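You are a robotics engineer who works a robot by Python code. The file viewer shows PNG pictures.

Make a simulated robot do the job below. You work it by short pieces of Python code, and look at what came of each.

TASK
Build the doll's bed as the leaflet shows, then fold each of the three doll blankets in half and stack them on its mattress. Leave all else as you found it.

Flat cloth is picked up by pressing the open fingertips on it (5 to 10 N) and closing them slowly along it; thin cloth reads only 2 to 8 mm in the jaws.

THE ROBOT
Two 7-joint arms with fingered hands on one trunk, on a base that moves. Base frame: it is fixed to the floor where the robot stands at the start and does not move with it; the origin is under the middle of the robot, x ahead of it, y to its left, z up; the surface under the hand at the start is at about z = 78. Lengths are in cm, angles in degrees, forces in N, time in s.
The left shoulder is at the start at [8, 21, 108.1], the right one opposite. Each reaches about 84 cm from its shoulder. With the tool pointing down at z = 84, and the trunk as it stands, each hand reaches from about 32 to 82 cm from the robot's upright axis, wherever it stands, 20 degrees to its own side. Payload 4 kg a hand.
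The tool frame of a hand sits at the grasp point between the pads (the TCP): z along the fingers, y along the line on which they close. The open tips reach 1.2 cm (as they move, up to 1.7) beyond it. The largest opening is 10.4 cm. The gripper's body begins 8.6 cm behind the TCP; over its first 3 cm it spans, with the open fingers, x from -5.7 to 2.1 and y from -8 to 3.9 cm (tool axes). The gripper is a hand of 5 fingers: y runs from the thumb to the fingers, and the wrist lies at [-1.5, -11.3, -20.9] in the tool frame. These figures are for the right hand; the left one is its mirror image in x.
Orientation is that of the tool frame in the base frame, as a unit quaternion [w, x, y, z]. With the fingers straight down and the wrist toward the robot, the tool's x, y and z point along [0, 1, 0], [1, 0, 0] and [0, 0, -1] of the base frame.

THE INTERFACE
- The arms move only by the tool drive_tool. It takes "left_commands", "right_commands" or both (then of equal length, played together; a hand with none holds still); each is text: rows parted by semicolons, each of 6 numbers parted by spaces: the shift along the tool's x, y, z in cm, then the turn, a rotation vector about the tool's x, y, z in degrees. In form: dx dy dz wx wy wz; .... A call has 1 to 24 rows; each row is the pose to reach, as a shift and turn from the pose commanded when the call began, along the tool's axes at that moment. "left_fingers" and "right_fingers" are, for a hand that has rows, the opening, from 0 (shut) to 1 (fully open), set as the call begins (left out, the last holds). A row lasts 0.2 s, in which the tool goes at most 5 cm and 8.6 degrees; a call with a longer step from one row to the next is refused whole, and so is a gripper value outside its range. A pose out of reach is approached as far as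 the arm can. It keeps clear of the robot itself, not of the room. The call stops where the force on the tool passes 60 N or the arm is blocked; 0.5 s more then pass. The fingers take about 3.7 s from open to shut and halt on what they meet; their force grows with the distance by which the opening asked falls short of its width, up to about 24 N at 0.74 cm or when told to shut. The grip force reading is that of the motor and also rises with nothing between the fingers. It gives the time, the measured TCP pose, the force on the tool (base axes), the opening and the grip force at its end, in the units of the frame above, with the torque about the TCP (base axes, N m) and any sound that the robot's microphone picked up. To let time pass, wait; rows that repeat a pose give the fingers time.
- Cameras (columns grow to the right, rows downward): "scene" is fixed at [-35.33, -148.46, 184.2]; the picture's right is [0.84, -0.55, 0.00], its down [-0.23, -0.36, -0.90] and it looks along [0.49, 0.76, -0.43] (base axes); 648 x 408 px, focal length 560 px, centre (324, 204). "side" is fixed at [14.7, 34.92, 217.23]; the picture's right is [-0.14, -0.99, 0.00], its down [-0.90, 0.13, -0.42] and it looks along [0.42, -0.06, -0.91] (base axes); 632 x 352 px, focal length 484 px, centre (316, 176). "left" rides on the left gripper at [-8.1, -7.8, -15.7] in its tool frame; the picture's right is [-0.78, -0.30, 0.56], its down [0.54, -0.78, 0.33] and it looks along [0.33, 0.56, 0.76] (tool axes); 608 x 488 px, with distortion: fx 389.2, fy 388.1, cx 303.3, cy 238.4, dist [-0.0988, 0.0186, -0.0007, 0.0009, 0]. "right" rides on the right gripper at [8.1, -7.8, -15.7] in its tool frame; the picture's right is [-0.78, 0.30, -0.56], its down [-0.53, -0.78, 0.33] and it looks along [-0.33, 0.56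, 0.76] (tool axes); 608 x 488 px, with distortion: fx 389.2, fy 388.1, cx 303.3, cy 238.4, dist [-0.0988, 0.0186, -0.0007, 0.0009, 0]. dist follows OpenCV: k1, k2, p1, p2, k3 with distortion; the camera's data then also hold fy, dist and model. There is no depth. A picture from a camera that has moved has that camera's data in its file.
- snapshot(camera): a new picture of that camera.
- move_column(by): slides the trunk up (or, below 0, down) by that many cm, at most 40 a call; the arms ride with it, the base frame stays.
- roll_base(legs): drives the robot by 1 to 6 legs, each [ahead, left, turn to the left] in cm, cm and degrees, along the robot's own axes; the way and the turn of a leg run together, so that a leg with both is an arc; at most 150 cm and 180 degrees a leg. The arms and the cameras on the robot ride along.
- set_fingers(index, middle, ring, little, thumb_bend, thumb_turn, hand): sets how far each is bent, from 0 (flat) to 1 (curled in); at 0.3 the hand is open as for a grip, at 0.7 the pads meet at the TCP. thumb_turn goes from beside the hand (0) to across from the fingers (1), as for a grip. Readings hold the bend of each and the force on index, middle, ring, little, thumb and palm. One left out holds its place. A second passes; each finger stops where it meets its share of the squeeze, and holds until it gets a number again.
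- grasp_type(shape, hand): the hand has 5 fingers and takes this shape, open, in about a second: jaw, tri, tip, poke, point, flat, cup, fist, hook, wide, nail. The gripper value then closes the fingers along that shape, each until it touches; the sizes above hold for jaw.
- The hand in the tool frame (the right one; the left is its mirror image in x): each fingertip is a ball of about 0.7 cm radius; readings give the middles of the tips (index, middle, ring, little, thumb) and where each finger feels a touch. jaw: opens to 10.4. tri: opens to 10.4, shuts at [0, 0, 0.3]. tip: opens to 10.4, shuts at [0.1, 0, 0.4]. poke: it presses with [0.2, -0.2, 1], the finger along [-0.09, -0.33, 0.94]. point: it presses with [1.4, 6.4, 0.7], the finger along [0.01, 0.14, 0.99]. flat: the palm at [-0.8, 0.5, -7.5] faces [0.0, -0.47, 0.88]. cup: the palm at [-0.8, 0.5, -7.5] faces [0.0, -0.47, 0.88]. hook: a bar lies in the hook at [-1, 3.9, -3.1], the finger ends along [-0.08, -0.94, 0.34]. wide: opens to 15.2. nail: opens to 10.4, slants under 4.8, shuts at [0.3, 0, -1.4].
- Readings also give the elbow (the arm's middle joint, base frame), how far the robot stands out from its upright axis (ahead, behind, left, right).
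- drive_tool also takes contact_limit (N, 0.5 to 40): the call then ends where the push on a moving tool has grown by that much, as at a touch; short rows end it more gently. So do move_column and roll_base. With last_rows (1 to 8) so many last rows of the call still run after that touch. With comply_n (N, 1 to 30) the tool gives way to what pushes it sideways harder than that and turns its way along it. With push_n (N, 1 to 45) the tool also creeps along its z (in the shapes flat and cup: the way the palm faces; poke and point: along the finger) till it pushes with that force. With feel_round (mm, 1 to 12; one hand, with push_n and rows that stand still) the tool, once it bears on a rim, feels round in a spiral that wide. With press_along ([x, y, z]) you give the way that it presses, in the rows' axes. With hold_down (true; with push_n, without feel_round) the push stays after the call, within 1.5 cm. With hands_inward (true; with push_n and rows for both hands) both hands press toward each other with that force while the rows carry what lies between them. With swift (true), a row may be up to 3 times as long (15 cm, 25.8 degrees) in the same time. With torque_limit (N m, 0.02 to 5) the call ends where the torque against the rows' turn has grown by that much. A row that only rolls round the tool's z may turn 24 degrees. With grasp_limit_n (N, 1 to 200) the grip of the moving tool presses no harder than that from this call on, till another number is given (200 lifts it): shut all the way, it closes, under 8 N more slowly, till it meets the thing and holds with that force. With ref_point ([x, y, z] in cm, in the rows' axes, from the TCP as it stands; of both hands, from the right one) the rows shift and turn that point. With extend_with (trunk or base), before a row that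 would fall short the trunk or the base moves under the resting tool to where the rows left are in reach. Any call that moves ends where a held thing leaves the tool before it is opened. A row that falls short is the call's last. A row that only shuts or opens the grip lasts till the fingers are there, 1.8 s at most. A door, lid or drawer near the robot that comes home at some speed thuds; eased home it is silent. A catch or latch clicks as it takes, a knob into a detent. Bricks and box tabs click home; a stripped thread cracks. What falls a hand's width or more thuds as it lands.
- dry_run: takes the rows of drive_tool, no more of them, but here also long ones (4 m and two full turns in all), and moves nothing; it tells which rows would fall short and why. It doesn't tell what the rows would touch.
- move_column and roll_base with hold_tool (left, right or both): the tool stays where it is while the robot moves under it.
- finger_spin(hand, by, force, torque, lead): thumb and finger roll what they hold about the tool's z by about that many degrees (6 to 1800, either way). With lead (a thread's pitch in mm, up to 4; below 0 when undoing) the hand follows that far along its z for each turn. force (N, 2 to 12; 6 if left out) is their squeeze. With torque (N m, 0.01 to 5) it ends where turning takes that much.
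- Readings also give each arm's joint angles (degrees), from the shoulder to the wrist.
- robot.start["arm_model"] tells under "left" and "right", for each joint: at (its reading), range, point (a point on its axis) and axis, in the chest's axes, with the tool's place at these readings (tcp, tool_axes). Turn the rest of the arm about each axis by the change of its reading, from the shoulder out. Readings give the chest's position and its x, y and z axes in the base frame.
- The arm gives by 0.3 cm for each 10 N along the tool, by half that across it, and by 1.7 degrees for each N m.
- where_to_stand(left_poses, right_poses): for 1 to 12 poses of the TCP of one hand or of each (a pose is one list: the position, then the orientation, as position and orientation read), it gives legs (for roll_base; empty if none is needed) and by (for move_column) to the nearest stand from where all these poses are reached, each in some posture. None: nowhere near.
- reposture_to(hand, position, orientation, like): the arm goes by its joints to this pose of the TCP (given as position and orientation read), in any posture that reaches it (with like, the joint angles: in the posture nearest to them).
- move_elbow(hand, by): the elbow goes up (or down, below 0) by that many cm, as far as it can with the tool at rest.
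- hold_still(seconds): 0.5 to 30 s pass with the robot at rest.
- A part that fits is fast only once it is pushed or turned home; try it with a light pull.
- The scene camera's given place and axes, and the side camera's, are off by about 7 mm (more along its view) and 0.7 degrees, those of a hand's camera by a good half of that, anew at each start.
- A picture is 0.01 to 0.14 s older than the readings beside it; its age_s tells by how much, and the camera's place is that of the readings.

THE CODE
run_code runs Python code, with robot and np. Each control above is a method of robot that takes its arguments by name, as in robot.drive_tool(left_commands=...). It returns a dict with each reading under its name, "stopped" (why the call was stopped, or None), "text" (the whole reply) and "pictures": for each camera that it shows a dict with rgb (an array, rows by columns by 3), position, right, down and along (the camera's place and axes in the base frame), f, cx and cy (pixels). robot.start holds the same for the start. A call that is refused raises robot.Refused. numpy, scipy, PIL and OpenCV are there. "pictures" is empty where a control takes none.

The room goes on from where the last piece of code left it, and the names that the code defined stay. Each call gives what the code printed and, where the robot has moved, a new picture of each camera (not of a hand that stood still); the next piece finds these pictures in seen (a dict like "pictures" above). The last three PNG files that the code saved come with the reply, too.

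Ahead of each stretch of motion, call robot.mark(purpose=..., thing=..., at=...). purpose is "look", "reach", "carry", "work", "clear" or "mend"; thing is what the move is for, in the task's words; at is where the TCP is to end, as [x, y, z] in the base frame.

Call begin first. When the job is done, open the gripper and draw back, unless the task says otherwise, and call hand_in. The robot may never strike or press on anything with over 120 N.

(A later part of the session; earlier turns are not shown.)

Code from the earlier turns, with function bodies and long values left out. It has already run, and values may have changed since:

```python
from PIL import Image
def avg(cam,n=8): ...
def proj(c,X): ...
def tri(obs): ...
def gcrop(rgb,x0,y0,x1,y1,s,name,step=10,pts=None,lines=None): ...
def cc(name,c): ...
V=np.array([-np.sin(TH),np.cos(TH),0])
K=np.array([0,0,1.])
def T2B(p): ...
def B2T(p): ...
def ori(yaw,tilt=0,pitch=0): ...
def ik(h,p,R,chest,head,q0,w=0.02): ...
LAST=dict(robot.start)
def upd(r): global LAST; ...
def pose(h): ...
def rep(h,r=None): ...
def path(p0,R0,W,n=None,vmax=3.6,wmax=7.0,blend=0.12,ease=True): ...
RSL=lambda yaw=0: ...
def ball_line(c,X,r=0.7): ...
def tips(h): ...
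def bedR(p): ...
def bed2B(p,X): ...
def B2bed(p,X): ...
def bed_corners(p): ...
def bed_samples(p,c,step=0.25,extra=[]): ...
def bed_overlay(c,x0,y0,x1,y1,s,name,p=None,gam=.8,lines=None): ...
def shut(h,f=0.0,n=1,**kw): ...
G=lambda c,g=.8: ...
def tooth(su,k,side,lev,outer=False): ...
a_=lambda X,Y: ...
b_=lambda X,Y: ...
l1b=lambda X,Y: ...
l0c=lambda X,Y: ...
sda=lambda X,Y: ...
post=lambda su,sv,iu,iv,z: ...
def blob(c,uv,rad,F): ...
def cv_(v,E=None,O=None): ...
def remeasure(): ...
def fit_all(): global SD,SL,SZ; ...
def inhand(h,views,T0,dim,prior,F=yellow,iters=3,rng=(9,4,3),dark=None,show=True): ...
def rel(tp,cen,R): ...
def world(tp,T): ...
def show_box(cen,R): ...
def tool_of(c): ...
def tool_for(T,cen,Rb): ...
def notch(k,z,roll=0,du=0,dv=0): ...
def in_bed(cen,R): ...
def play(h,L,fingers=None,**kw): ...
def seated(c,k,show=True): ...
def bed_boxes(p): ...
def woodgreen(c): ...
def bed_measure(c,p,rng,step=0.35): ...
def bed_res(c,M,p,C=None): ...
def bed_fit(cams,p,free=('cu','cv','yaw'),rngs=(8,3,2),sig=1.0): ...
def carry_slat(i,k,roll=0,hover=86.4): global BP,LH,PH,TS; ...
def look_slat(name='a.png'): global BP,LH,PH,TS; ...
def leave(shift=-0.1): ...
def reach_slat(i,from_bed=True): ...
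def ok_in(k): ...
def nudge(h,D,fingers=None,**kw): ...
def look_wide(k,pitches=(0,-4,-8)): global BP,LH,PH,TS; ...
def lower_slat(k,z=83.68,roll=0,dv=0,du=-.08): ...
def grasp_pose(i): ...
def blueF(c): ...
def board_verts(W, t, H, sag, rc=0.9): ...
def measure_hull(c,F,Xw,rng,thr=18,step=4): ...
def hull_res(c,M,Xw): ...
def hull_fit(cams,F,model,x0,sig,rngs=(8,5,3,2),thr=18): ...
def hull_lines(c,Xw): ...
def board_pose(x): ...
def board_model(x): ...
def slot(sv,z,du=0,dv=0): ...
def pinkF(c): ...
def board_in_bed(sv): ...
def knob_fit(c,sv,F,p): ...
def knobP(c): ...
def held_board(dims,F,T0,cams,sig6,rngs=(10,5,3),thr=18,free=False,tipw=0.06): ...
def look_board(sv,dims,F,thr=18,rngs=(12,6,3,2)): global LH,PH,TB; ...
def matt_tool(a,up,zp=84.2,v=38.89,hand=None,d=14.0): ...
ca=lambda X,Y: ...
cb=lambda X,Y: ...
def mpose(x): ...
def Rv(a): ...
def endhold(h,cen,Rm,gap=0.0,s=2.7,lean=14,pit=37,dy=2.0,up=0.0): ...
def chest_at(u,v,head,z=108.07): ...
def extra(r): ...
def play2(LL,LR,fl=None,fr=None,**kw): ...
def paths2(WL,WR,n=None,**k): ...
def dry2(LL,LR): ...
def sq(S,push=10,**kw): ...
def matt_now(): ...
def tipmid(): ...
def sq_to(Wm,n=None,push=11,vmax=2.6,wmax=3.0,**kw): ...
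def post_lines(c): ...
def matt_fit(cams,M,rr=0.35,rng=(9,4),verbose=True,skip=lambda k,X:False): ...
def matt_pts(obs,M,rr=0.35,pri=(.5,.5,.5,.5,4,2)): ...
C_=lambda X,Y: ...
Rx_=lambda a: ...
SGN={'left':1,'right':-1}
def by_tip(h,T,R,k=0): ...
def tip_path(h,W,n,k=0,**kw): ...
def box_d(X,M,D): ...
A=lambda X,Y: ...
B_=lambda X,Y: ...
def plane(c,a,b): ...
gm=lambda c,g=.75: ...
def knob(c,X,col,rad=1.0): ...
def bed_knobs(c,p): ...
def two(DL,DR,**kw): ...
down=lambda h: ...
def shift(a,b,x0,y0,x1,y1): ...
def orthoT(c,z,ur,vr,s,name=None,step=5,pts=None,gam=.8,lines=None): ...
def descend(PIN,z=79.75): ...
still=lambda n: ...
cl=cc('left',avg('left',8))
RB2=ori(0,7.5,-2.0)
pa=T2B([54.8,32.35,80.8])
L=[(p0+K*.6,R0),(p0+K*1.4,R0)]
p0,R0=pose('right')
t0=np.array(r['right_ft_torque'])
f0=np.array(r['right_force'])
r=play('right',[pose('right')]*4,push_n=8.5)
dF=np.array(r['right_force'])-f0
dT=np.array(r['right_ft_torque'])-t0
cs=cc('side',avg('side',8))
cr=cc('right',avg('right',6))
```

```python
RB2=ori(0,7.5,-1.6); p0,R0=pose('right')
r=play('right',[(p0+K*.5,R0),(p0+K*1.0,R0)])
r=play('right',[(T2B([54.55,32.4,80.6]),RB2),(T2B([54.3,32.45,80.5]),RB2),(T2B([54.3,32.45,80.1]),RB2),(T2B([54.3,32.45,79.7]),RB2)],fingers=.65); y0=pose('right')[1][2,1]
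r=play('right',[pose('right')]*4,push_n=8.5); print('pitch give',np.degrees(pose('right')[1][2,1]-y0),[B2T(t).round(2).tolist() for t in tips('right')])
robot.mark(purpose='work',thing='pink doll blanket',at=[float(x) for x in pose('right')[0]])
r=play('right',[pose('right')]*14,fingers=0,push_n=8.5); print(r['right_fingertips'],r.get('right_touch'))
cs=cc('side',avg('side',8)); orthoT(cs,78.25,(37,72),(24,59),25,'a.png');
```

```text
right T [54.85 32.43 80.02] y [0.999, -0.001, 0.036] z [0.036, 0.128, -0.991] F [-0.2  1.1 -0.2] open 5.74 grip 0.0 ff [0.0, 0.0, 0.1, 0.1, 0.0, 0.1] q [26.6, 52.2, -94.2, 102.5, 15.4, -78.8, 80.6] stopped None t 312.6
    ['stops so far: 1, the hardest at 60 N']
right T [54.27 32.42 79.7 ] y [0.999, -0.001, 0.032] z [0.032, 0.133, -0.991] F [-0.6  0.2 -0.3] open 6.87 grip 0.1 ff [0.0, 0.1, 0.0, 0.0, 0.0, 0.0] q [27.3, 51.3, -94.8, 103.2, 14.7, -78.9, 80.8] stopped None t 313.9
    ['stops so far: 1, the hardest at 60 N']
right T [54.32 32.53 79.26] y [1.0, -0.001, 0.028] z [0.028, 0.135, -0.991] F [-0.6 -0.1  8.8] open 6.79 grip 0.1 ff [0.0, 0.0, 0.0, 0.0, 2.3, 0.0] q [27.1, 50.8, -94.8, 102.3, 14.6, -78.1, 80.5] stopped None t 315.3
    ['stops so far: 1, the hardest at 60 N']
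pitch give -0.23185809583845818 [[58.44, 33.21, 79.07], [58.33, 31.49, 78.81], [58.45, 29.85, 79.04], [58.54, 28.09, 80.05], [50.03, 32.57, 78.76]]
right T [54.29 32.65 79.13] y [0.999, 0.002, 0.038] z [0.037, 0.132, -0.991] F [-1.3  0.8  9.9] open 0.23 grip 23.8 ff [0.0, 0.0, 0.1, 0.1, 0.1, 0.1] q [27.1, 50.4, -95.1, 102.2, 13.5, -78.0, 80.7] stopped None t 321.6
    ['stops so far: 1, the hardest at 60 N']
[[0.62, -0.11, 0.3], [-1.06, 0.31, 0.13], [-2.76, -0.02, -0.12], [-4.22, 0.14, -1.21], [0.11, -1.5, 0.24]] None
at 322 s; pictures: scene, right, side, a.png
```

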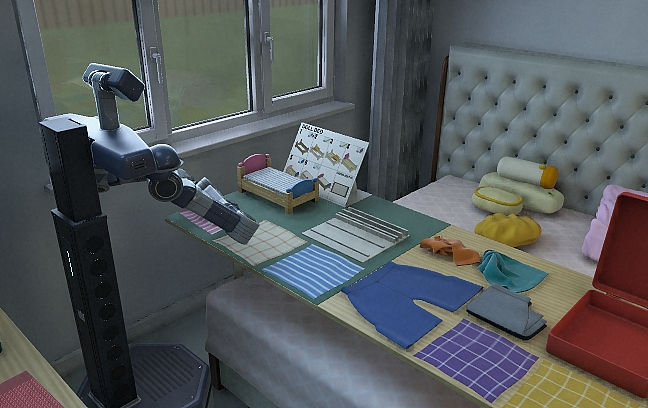

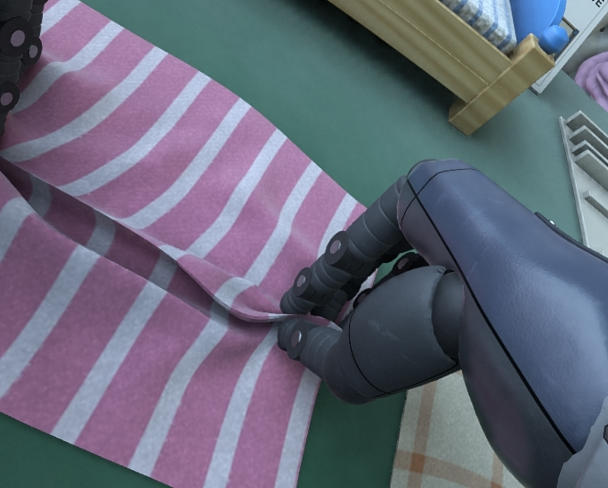

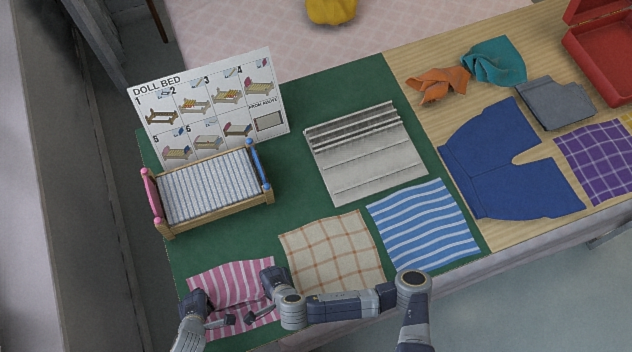

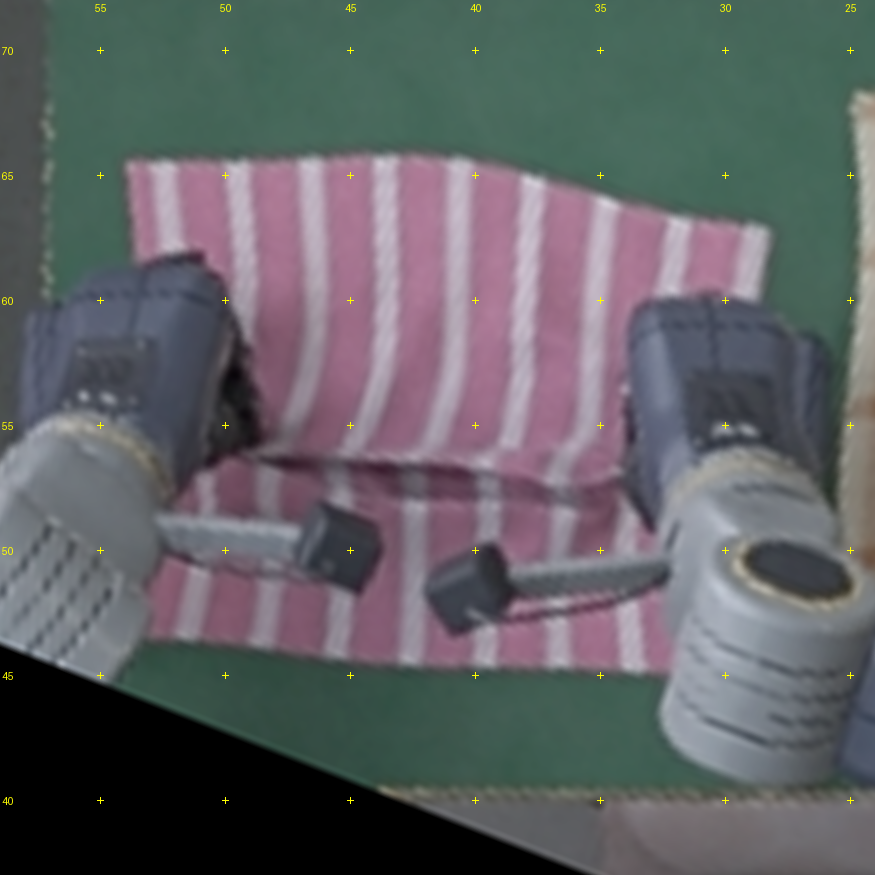

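```python
robot.mark(purpose='work',thing='pink doll blanket',at=[float(x) for x in pose('right')[0]+K*13])
f=np.array([.1,.28,.5,.72,.9,1.0])[:,None]
r=two(f*[-.4,0,5.2],f*[.5,0,5.2])
for h in SGN: print(r[h+'_fingertips'])
```

```text
left T [54.88 49.44 84.28] y [1.0, -0.001, 0.013] z [0.013, -0.138, -0.99] F [-0.5 -1.8 -0.2] open 0.0 grip 0.0 ff [0.0, 0.0, 0.1, 0.0, 0.1, 0.0] q [65.8, 52.0, -92.5, 115.8, 31.4, -72.3, 49.7] stopped stopped in row 6 (left hand): the held thing left the tool; the commanded pose is now the measured one t 323.8
right T [54.86 32.68 83.88] y [0.999, 0.001, 0.034] z [0.033, 0.131, -0.991] F [0.2 0.2 0. ] open 0.29 grip 11.0 ff [0.0, 0.0, 0.0, 0.1, 0.0, 0.1] q [24.5, 55.1, -88.4, 105.7, 19.9, -84.4, 78.5] stopped stopped in row 6 (left hand): the held thing left the tool; the commanded pose is now the measured one t 323.8
    ['stops so far: 1, the hardest at 60 N', 'stopped in row 6 (left hand): the held thing left the tool; the commanded pose is now the measured one']
[[-0.51, -0.31, 0.17], [1.08, 1.99, 0.37], [2.69, 0.28, 0.0], [4.3, 0.59, -1.33], [0.63, 0.5, 0.12]]
[[0.51, -0.01, 0.35], [-1.1, 0.37, 0.2], [-2.72, 0.0, -0.01], [-4.22, 0.14, -1.21], [-0.04, -1.42, 0.23]]
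at 324 s; pictures: scene, right, left, side
```

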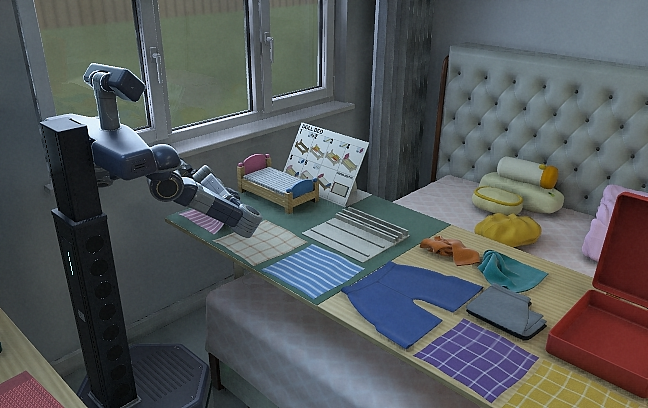

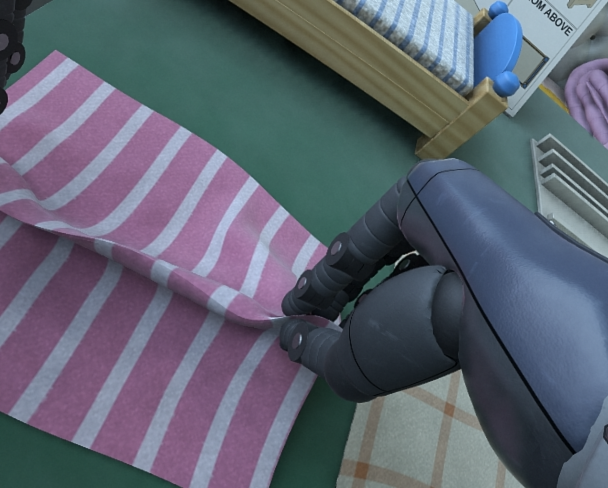

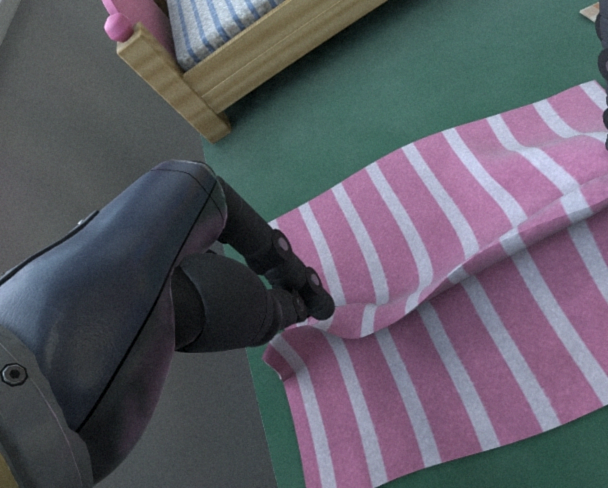

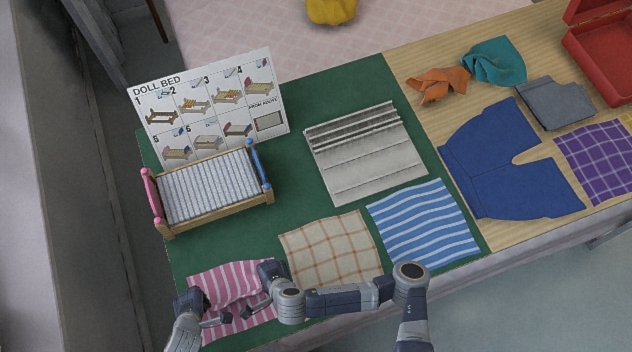

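```python
cs=cc('side',avg('side',8)); cl=cc('left',avg('left',6)); cr=cc('right',avg('right',6))
orthoT(cs,78.25,(37,72),(24,59),25,'a.png'); orthoT(cl,78.25,(37,72),(24,59),25,'b.png'); orthoT(cr,78.25,(37,72),(24,59),25,'c.png');
```

```text
at 324 s; pictures: a.png, b.png, c.png
```

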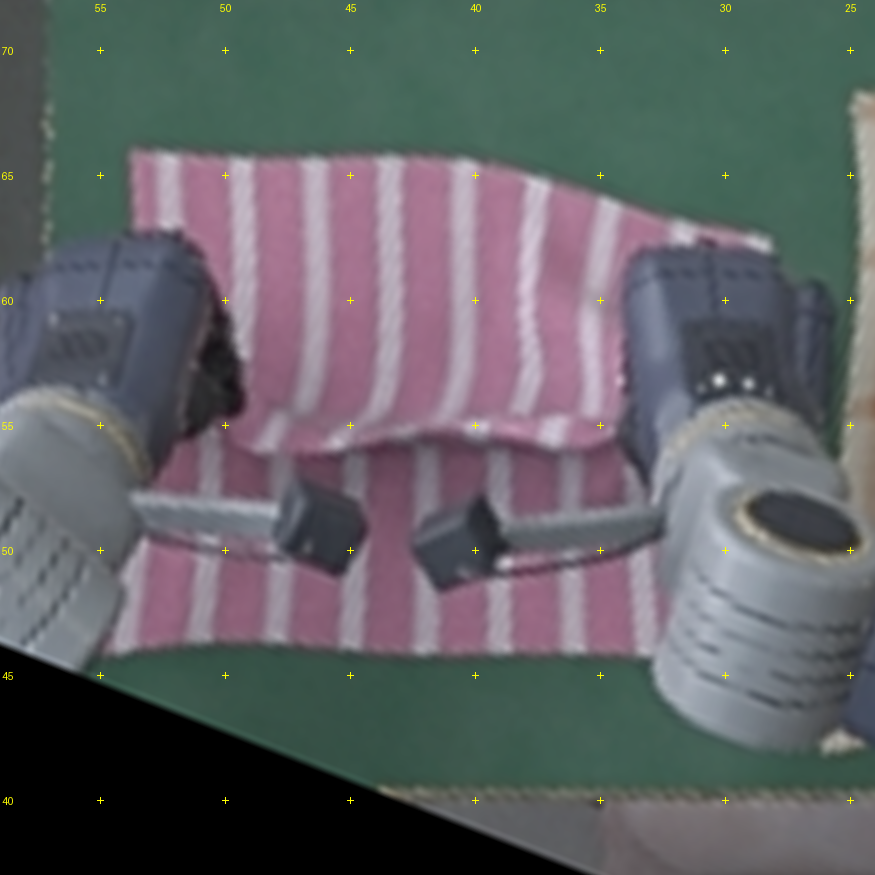

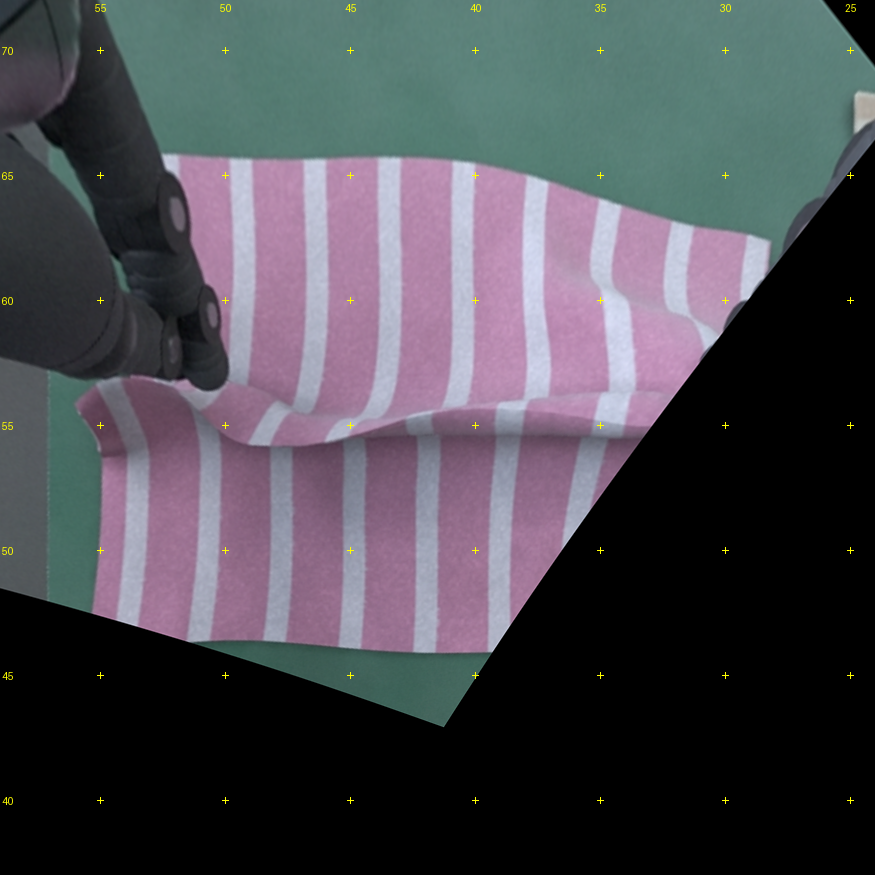

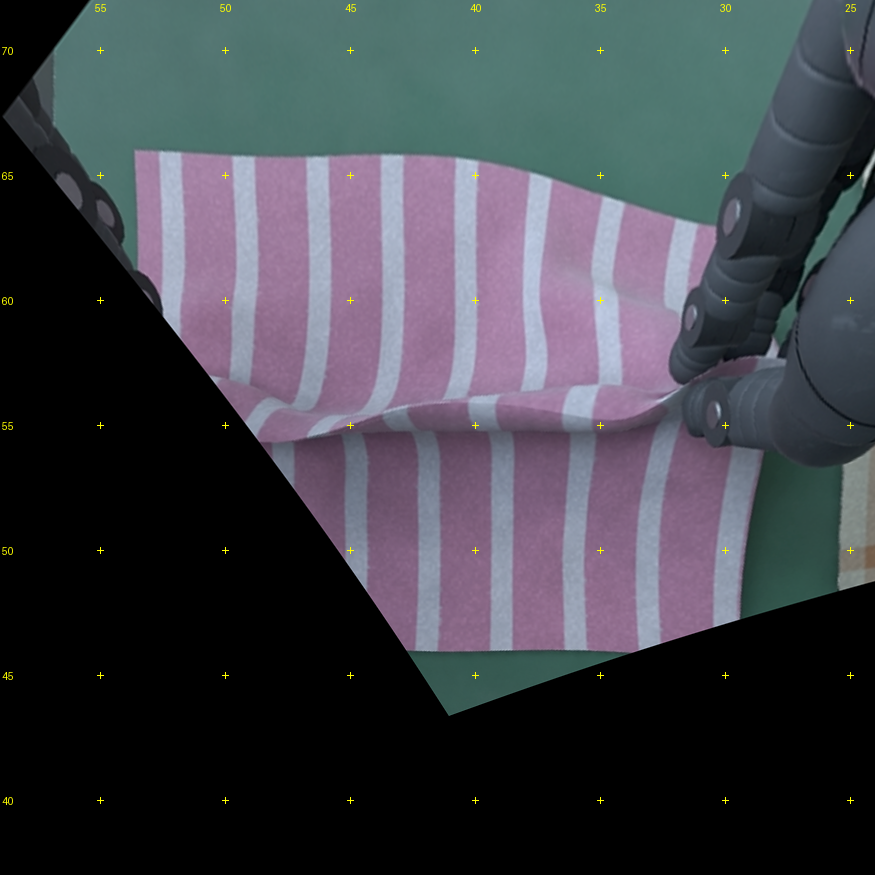

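```python
robot.mark(purpose='mend',thing='pink doll blanket',at=[float(x) for x in T2B([55.9,49.75,79.55])])
RL2=ori(0,-7.5,-1.5); p0,R0=pose('left')
L=path(p0,R0,[(T2B([55.9,49.75,83.6]),RL2)],n=6)+[(T2B([55.9,49.75,z]),RL2) for z in (83.1,82.3,81.4,80.6,80.0,79.65,79.55)]
r=play('left',L,fingers=.56); print([B2T(t).round(2).tolist() for t in tips('left')])
cl=cc('left',avg('left',3)); Image.fromarray(gm(cl,.7)).save('a.png')
r=shut('left',0,n=2)
print(r['left_fingertips'])
```

```text
left T [55.9  49.77 79.57] y [1.0, 0.0, 0.03] z [0.03, -0.134, -0.991] F [-1.6 -0.8 -1. ] open 5.65 grip 0.0 ff [0.1, 0.1, 0.0, 0.0, 0.0, 0.0] q [68.7, 47.0, -98.6, 109.8, 24.9, -64.1, 47.6] stopped None t 326.8
    ['stops so far: 1, the hardest at 60 N']
[[59.55, 49.09, 79.35], [59.55, 50.83, 79.1], [59.49, 52.49, 79.25], [59.57, 54.15, 80.35], [52.15, 49.71, 79.15]]
left T [55.87 49.75 79.62] y [1.0, 0.0, 0.03] z [0.03, -0.134, -0.991] F [-1.8 -0.7  0.1] open 0.0 grip 23.8 ff [0.0, 0.1, 0.1, 0.0, 0.0, 0.0] q [68.7, 47.0, -98.6, 109.9, 25.0, -64.2, 47.6] stopped None t 329.8
   tips [-0.58, 0.46, 0.54] [-0.02, -0.73, 0.24]
    ['stops so far: 1, the hardest at 60 N']
[[-0.58, 0.46, 0.54], [1.26, -0.05, 0.45], [2.81, -0.03, -0.02], [4.28, 0.16, -1.25], [-0.02, -0.73, 0.24]]
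at 330 s; pictures: scene, left, side, a.png
```

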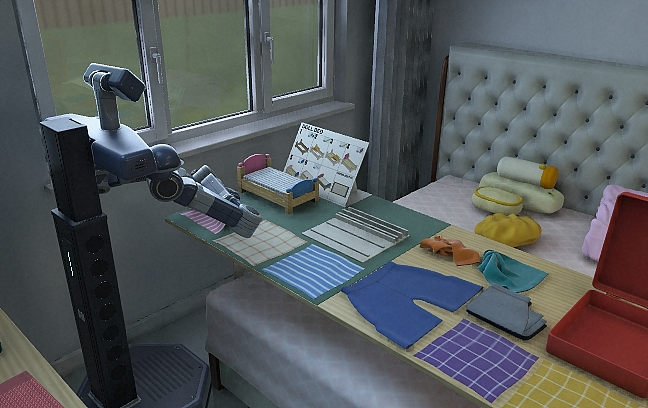

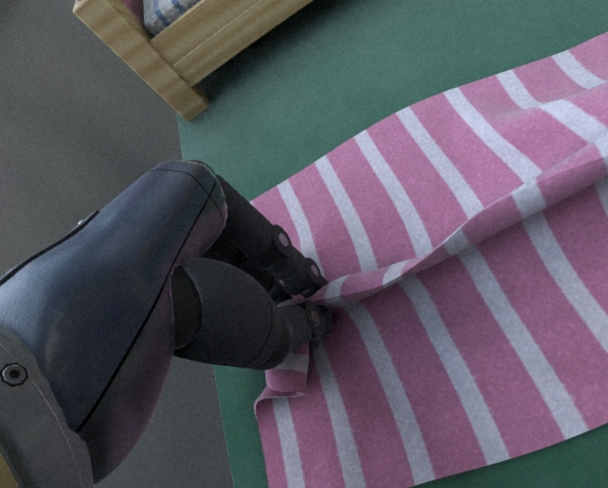

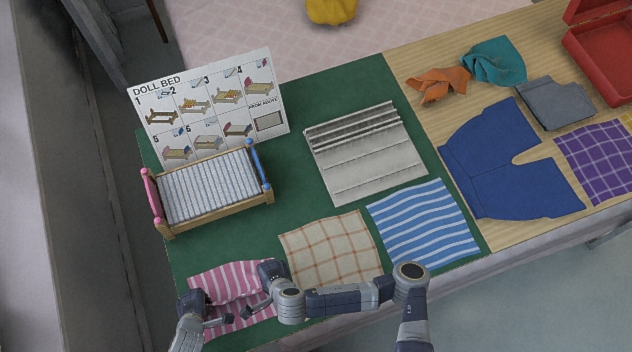

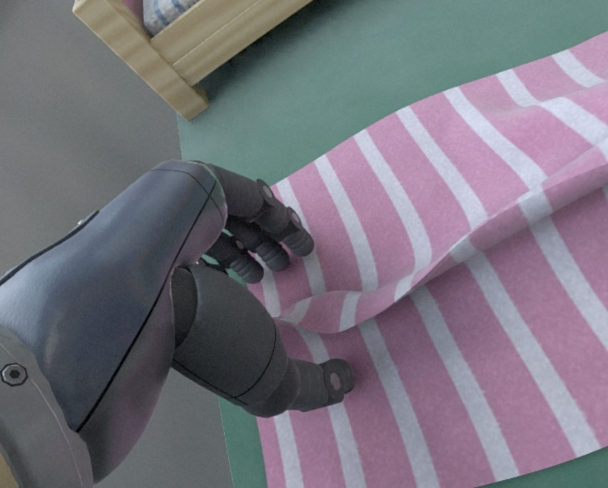

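```python
robot.mark(purpose='work',thing='pink doll blanket',at=[float(x) for x in T2B([58,32.4,93])])
WL=[(T2B([55.6,49.75,85]),RL2),(T2B([57.6,49.7,93]),ori(0,-7.5,-8))]
WR=[(T2B([55.5,32.55,86.5]),ori(0,7.5,-2)),(T2B([58.0,32.45,93]),ori(0,7.5,-8))]
r=play2(*paths2(WL,WR,n=11),fl=0,fr=0)
for h in SGN: print(r[h+'_fingertips'])
c_=cc('scene',avg('scene',8)); gcrop(gm(c_),150,150,330,280,6,'a.png',20)
```

```text
left T [57.6  49.64 92.91] y [0.991, -0.001, 0.131] z [0.129, -0.129, -0.983] F [-0.5 -0.5 -0.3] open 0.0 grip 24.1 ff [0.0, 0.0, 0.0, 0.1, 0.0, 0.0] q [58.9, 60.2, -78.7, 118.7, 37.3, -78.5, 51.0] stopped None t 332.6
right T [58.08 32.46 92.97] y [0.99, 0.001, 0.141] z [0.14, 0.131, -0.981] F [ 0.8  0.7 -0.5] open 0.29 grip 10.9 ff [0.1, 0.0, 0.0, 0.0, 0.0, 0.0] q [20.7, 64.7, -77.5, 107.7, 25.4, -90.7, 75.1] stopped None t 332.6
    ['stops so far: 1, the hardest at 60 N']
[[-0.58, 0.46, 0.54], [1.26, -0.05, 0.45], [2.81, -0.03, -0.02], [4.28, 0.16, -1.25], [-0.02, -0.73, 0.24]]
[[0.51, -0.01, 0.35], [-1.1, 0.37, 0.2], [-2.7, -0.22, 0.02], [-4.22, 0.14, -1.21], [-0.04, -1.42, 0.23]]
at 333 s; pictures: scene, right, left, side, a.png
```

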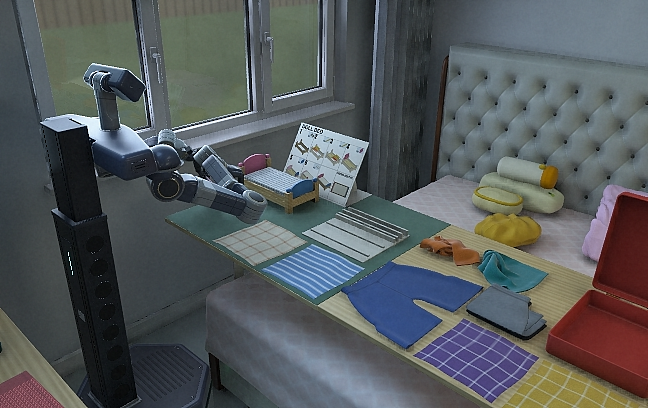

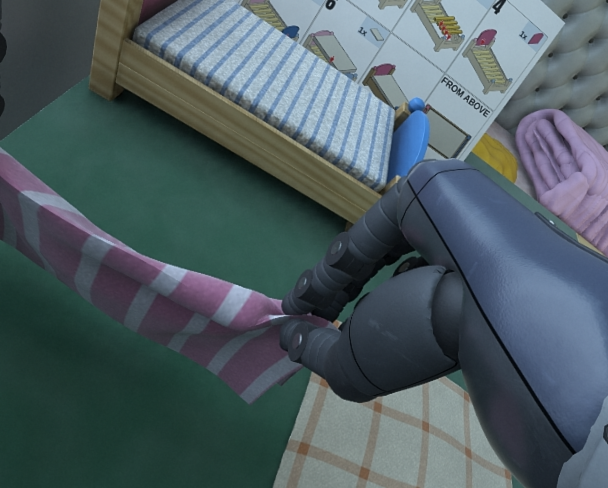

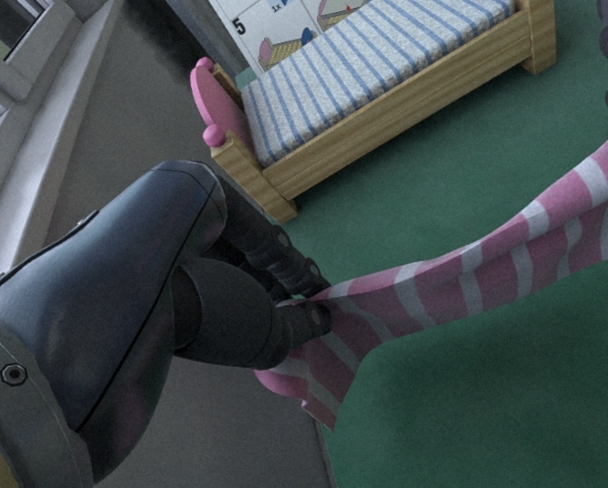

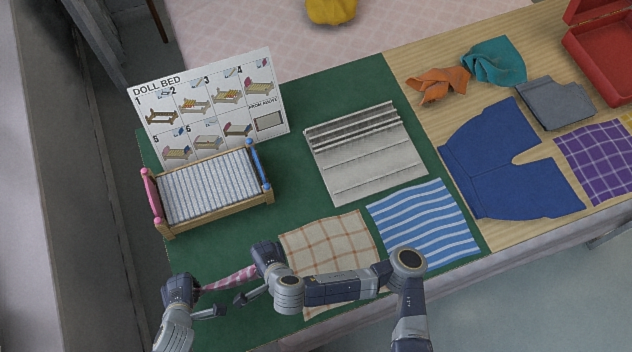

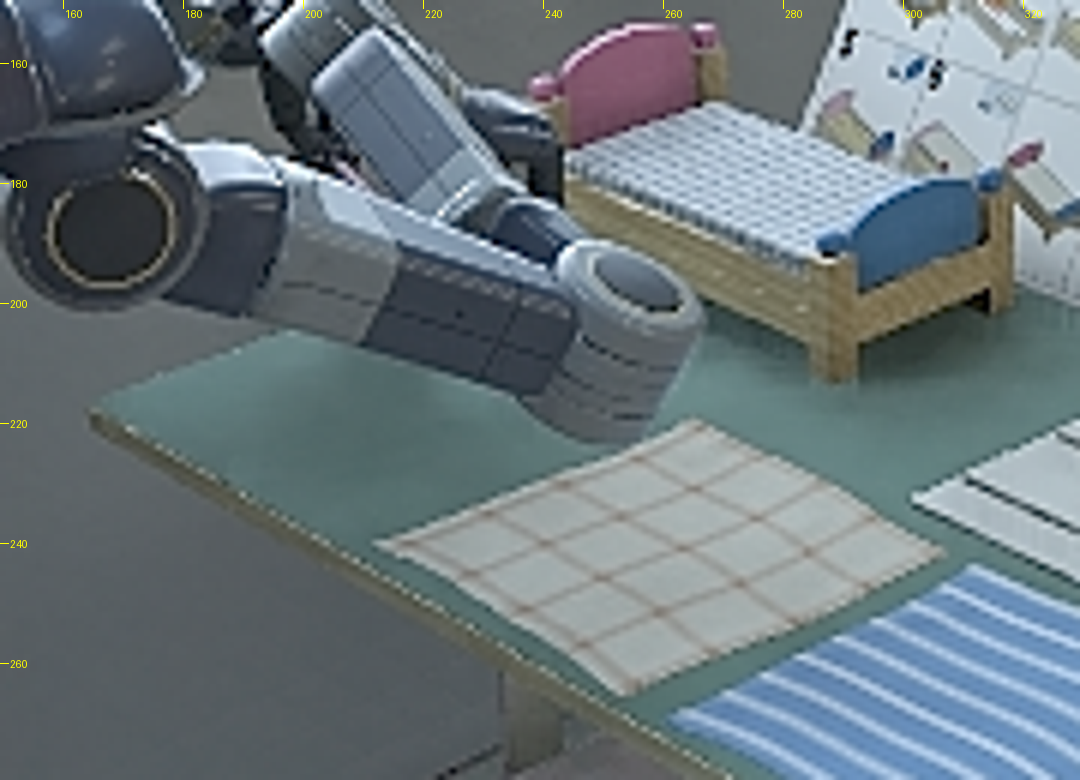

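```python
cl=cc('left',avg('left',6)); cr=cc('right',avg('right',6))
gcrop(gm(cl,.6),240,130,608,440,3,'a.png',20); gcrop(gm(cr,.6),0,130,368,440,3,'b.png',20)
for a,b in (((423,326),(33,260)),((476,311),(83,297)),((524,295),(131,327)),((571,273),(175,348))):
    try: X=tri([cl,cr],[a,b]); print(X if isinstance(X,tuple) else B2T(X))
    except Exception as e: print(e); break
```

```text
tri() takes 1 positional argument but 2 were given
at 333 s; pictures: a.png, b.png
```

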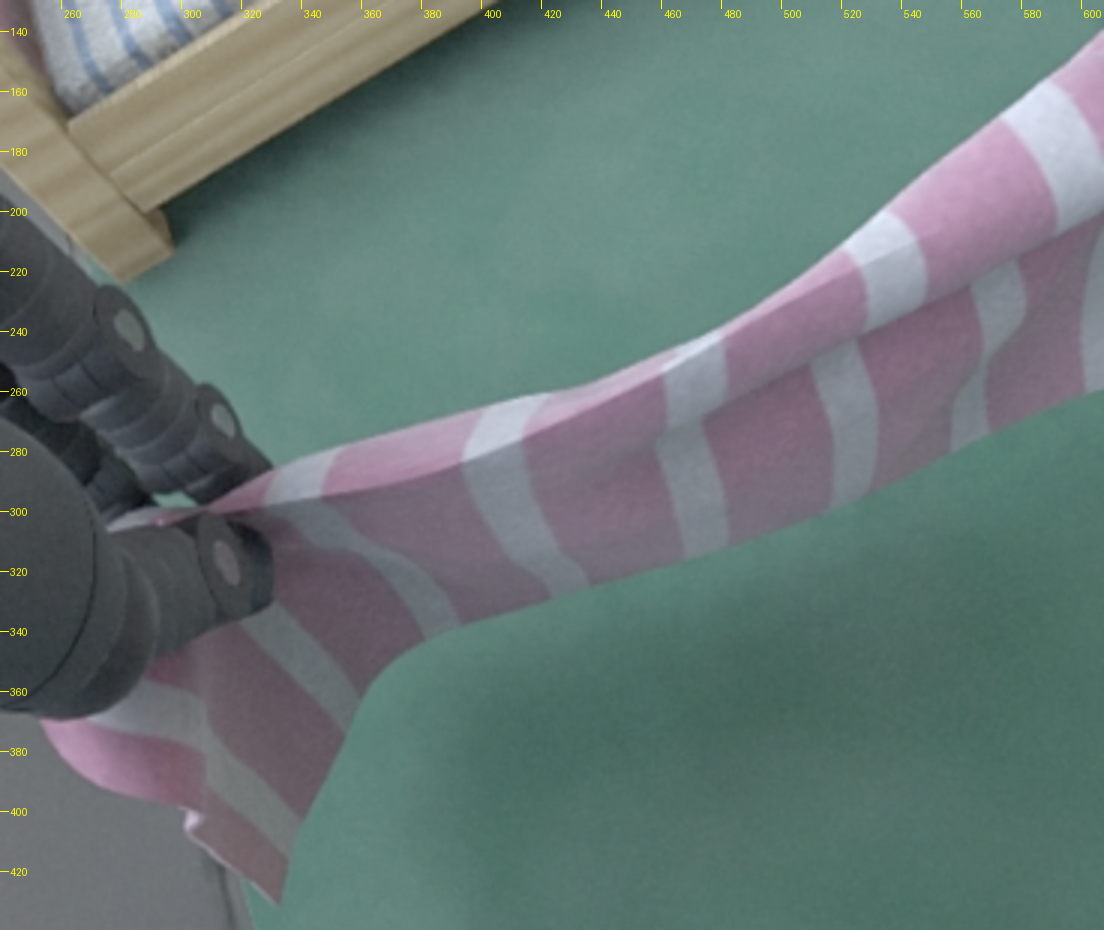

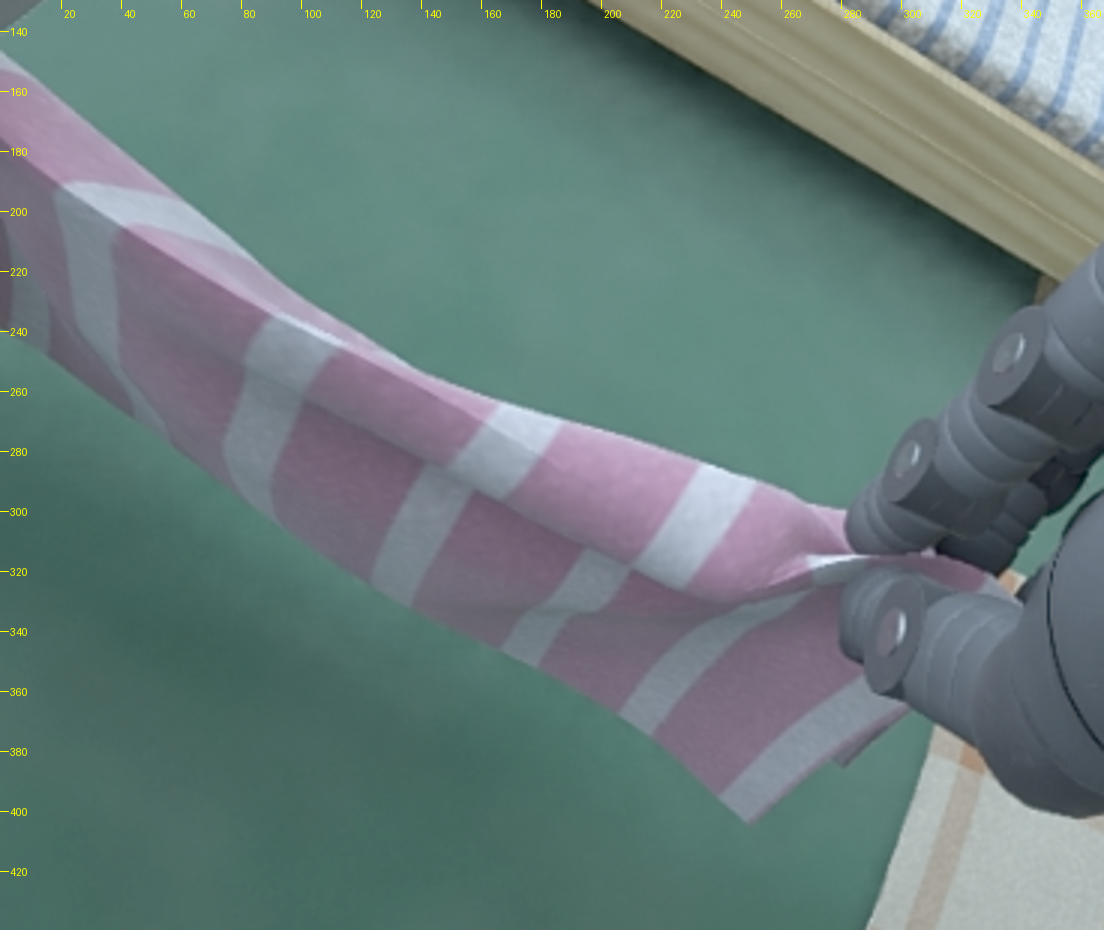

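```python
for a,b in (((386,340),(10,245)),((429,326),(48,271)),((474,313),(84,295)),((523,297),(129,327)),((562,277),(172,348)),((605,259),(211,370))):
    X,e=tri([(cl,np.array(a,float)),(cr,np.array(b,float))]); print(B2T(X),e)
for a,b in (((406,272),(30,198)),((470,255),(97,240))):
    X,e=tri([(cl,np.array(a,float)),(cr,np.array(b,float))]); print('ridge',B2T(X),e)
ch=np.array(LAST['chest position']); hd=LAST['robot x, y, heading'][2]
for uu,zz,pit in ((96,97,-45),(95,96.5,-45),(96,97,-50),(96,97,-55),(85,89.3,-45),(85,89.3,-55)):
  for dz in (0,-7):
    o=[]
    for h,sg in SGN.items():
        q,e=ik(h,T2B([uu,39.1+sg*8.6,zz]),ori(0,-7.5*sg,pit),ch+K*dz,hd,np.array([10,70,-70,35,10,-30,70.])); o.append((q.round(0).tolist(),round(e,2)))
    print(uu,zz,pit,dz,o)
```

```text
[58.83 48.8  82.  ] [0.02, 0.02]
[57.87 45.52 83.35] [0.02, 0.02]
[56.85 42.66 84.85] [0.12, 0.12]
[56.78 39.59 83.73] [0.07, 0.07]
[57.45 36.55 81.93] [0.03, 0.03]
[57.68 33.28 80.64] [0.01, 0.01]
ridge [55.64 44.58 94.48] [0.07, 0.07]
ridge [55.78 41.98 93.4 ] [0.11, 0.11]
96 97 -45 0 [([8.0, 73.0, -60.0, 22.0, -5.0, -5.0, 67.0], np.float64(0.0)), ([-12.0, 79.0, -85.0, 5.0, -20.0, -11.0, 111.0], np.float64(0.22))]
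96 97 -45 -7 [([13.0, 83.0, -79.0, 28.0, 23.0, -11.0, 60.0], np.float64(0.0)), ([-8.0, 83.0, -72.0, 14.0, 2.0, -16.0, 75.0], np.float64(0.0))]
95 96.5 -45 0 [([11.0, 71.0, -60.0, 28.0, -7.0, -8.0, 68.0], np.float64(0.0)), ([-8.0, 77.0, -76.0, 13.0, -22.0, -15.0, 104.0], np.float64(0.01))]
95 96.5 -45 -7 [([15.0, 80.0, -76.0, 34.0, 17.0, -14.0, 62.0], np.float64(0.0)), ([-5.0, 81.0, -71.0, 22.0, -1.0, -20.0, 76.0], np.float64(0.0))]
96 97 -50 0 [([10.0, 74.0, -78.0, 22.0, -66.0, -10.0, 144.0], np.float64(0.02)), ([-12.0, 77.0, -99.0, 5.0, -34.0, -15.0, 138.0], np.float64(0.17))]
96 97 -50 -7 [([12.0, 76.0, -62.0, 30.0, -5.0, -9.0, 69.0], np.float64(0.0)), ([-7.0, 81.0, -73.0, 17.0, -21.0, -17.0, 98.0], np.float64(0.0))]
96 97 -55 0 [([9.0, 77.0, -104.0, 21.0, -63.0, -20.0, 167.0], np.float64(0.01)), ([-12.0, 76.0, -108.0, 5.0, -40.0, -21.0, 152.0], np.float64(0.36))]
96 97 -55 -7 [([7.0, 69.0, -33.0, 30.0, -23.0, -4.0, 58.0], np.float64(0.01)), ([-6.0, 80.0, -82.0, 17.0, -37.0, -20.0, 121.0], np.float64(0.01))]
85 89.3 -45 0 [([26.0, 48.0, -59.0, 60.0, -23.0, -18.0, 70.0], np.float64(0.0)), ([9.0, 57.0, -72.0, 53.0, -32.0, -34.0, 96.0], np.float64(0.0))]
85 89.3 -45 -7 [([31.0, 59.0, -69.0, 68.0, -8.0, -27.0, 67.0], np.float64(0.0)), ([11.0, 63.0, -70.0, 60.0, -18.0, -39.0, 82.0], np.float64(0.0))]
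85 89.3 -55 0 [([31.0, 57.0, -88.0, 57.0, -64.0, -29.0, 132.0], np.float64(0.01)), ([9.0, 60.0, -86.0, 49.0, -50.0, -41.0, 123.0], np.float64(0.0))]
85 89.3 -55 -7 [([24.0, 45.0, -47.0, 66.0, -33.0, -15.0, 68.0], np.float64(0.0)), ([12.0, 60.0, -74.0, 59.0, -41.0, -38.0, 102.0], np.float64(0.0))]
at 333 s; pictures: none, as the robot has not moved
```

```python
VC=39.1
def bl(h,uu,zz,pit,half=8.6,vc=None): return (T2B([uu,(VC if vc is None else vc)+SGN[h]*half,zz]),ori(0,-7.5*SGN[h],pit))
robot.mark(purpose='carry',thing='pink doll blanket',at=[float(x) for x in bl('right',84.6,89.4,-48)[0]])
r=upd(robot.move_column(by=-7,hold_tool='both')); rep('left'); rep('right'); print(B2T(r['left_elbow']))
W={h:[bl(h,70,100.5,-20,vc=40),bl(h,88,101,-36),bl(h,95.6,100.3,-41)] for h in SGN}
LL,LR=paths2(W['left'],W['right'],n=19); rr=dry2(LL,LR)
if 'every row' in rr['text']:
    r=play2(LL,LR); print(B2T(r['left_elbow']),B2T(r['right_elbow']))
    c_=cc('scene',avg('scene',8)); gcrop(gm(c_),200,120,350,230,7,'a.png',20)
```

```text
left T [57.69 49.62 92.99] y [0.991, -0.001, 0.132] z [0.131, -0.13, -0.983] F [-1.6 -1.2  0.1] open 0.0 grip 23.9 ff [0.0, 0.0, 0.0, 0.0, 0.0, 0.1] q [53.7, 70.6, -66.8, 118.2, 49.2, -86.7, 52.7] stopped None t 334.7
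right T [58.04 32.52 93.07] y [0.99, 0.001, 0.14] z [0.139, 0.132, -0.981] F [-1.   2.   0.6] open 0.29 grip 10.3 ff [0.1, 0.0, 0.0, 0.0, 0.0, 0.1] q [17.2, 73.7, -68.0, 107.5, 35.0, -98.3, 73.1] stopped None t 334.7
[31.48 77.11 97.2 ]
every row is in reach
left fingertips at the last pose, as now bent (base frame): [[83.1, 67.4, 100.3], [82.4, 69.2, 99.9], [82.1, 70.6, 100.1], [81.2, 72.1, 101.0], [82.1, 67.8, 99.7]]
right fingertips at the last pose, as now bent (base frame): [[86.3, 51.6, 100.0], [87.1, 50.1, 100.2], [87.0, 48.5, 99.8], [87.0, 46.7, 100.7], [85.4, 50.9, 99.1]]
left T [ 95.59  47.69 100.39] y [0.754, 0.0, 0.657] z [0.652, -0.13, -0.747] F [-1.5 -1.6 -1.2] open 0.0 grip 24.3 ff [0.1, 0.0, 0.0, 0.1, 0.0, 0.0] q [12.1, 83.4, -62.0, 31.1, 37.1, -21.6, 31.2] stopped None t 339.6
right T [ 95.67  30.39 100.16] y [0.753, -0.004, 0.658] z [0.653, 0.128, -0.747] F [0.5 2.  1.4] open 0.12 grip 10.9 ff [0.1, 0.0, 0.1, 0.1, 0.0, 0.0] q [-6.5, 86.7, -65.1, 17.9, 18.2, -23.0, 53.9] stopped None t 339.6
    ['stops so far: 1, the hardest at 60 N']
[ 45.    61.38 103.5 ] [ 46.28  12.96 105.4 ]
at 340 s; pictures: scene, right, left, side, a.png
```

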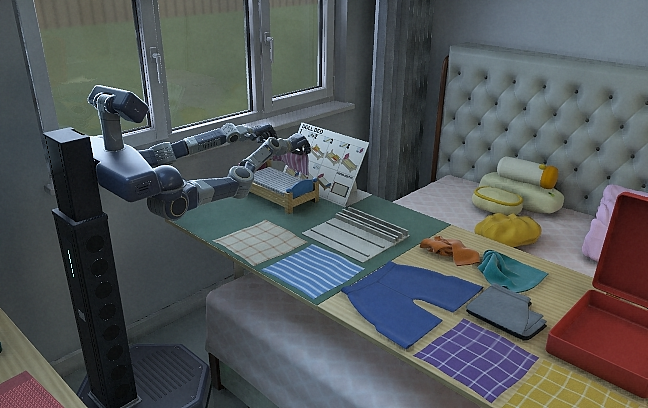

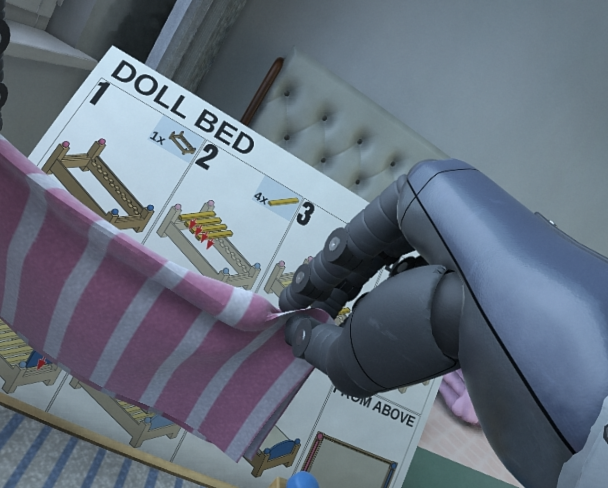

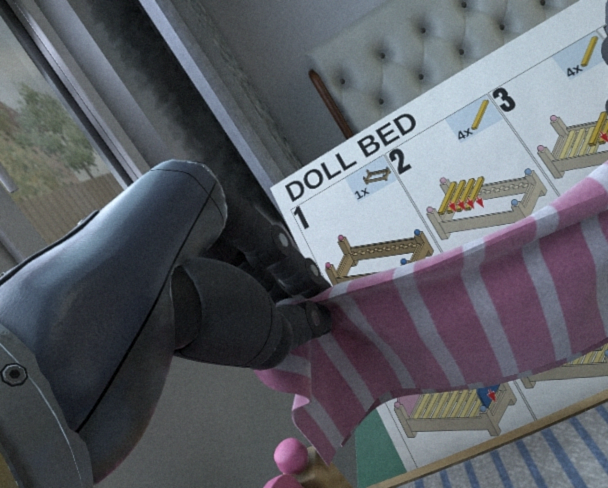

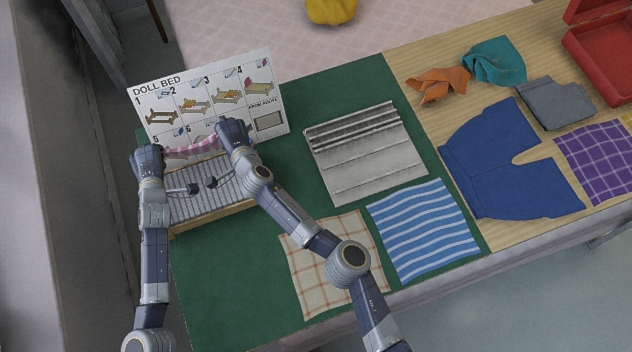

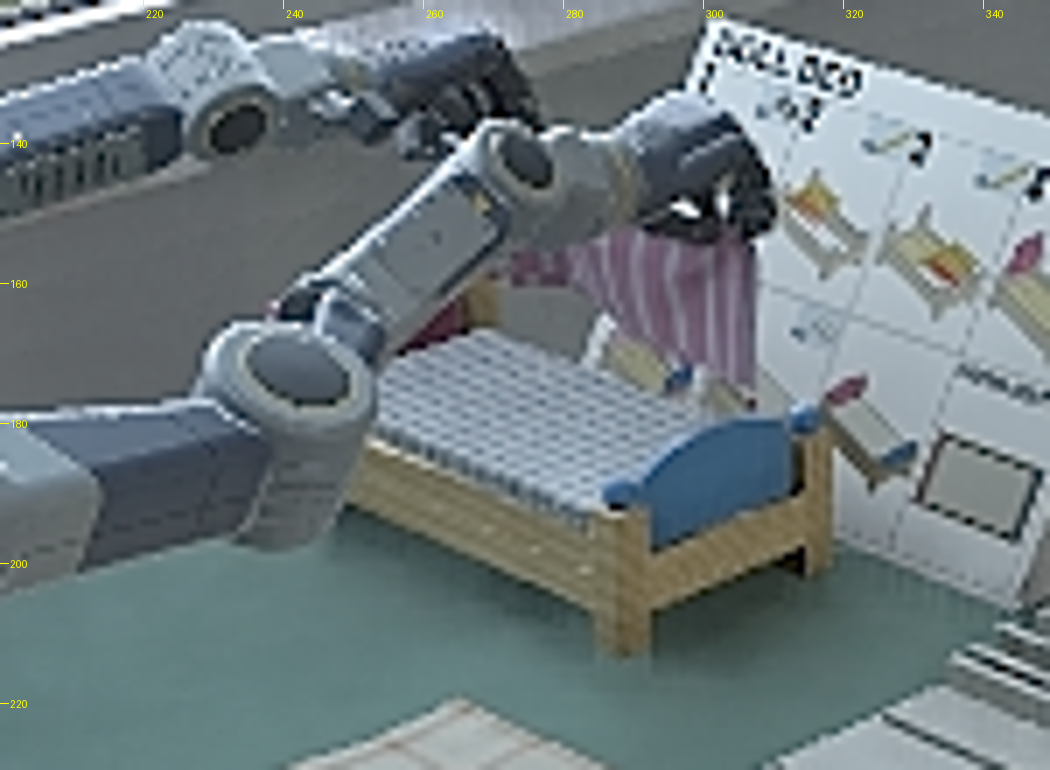

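```python
cl=cc('left',avg('left',6)); cr=cc('right',avg('right',6))
gcrop(gm(cl,.6),240,180,608,488,3,'a.png',20); gcrop(gm(cr,.6),0,180,368,488,3,'b.png',20)
for a,b in (((378,402),(8,320)),((408,386),(51,357)),((456,381),(96,383)),((503,373),(140,402)),((548,365),(173,419)),((588,351),(203,438))):
    X,e=tri([(cl,np.array(a,float)),(cr,np.array(b,float))]); print(B2T(X),e)
```

```text
[98.18 46.11 90.36] [2.54, 2.54]
[ 64.45  36.06 120.46] [2.5, 2.5]
[ 50.21  37.08 134.51] [2.31, 2.31]
[ 16.76  43.48 167.62] [1.7, 1.7]
[-31.34  60.7  217.41] [1.05, 1.05]
[-15.83  69.32 204.01] [1.49, 1.49]
at 341 s; pictures: a.png, b.png
```

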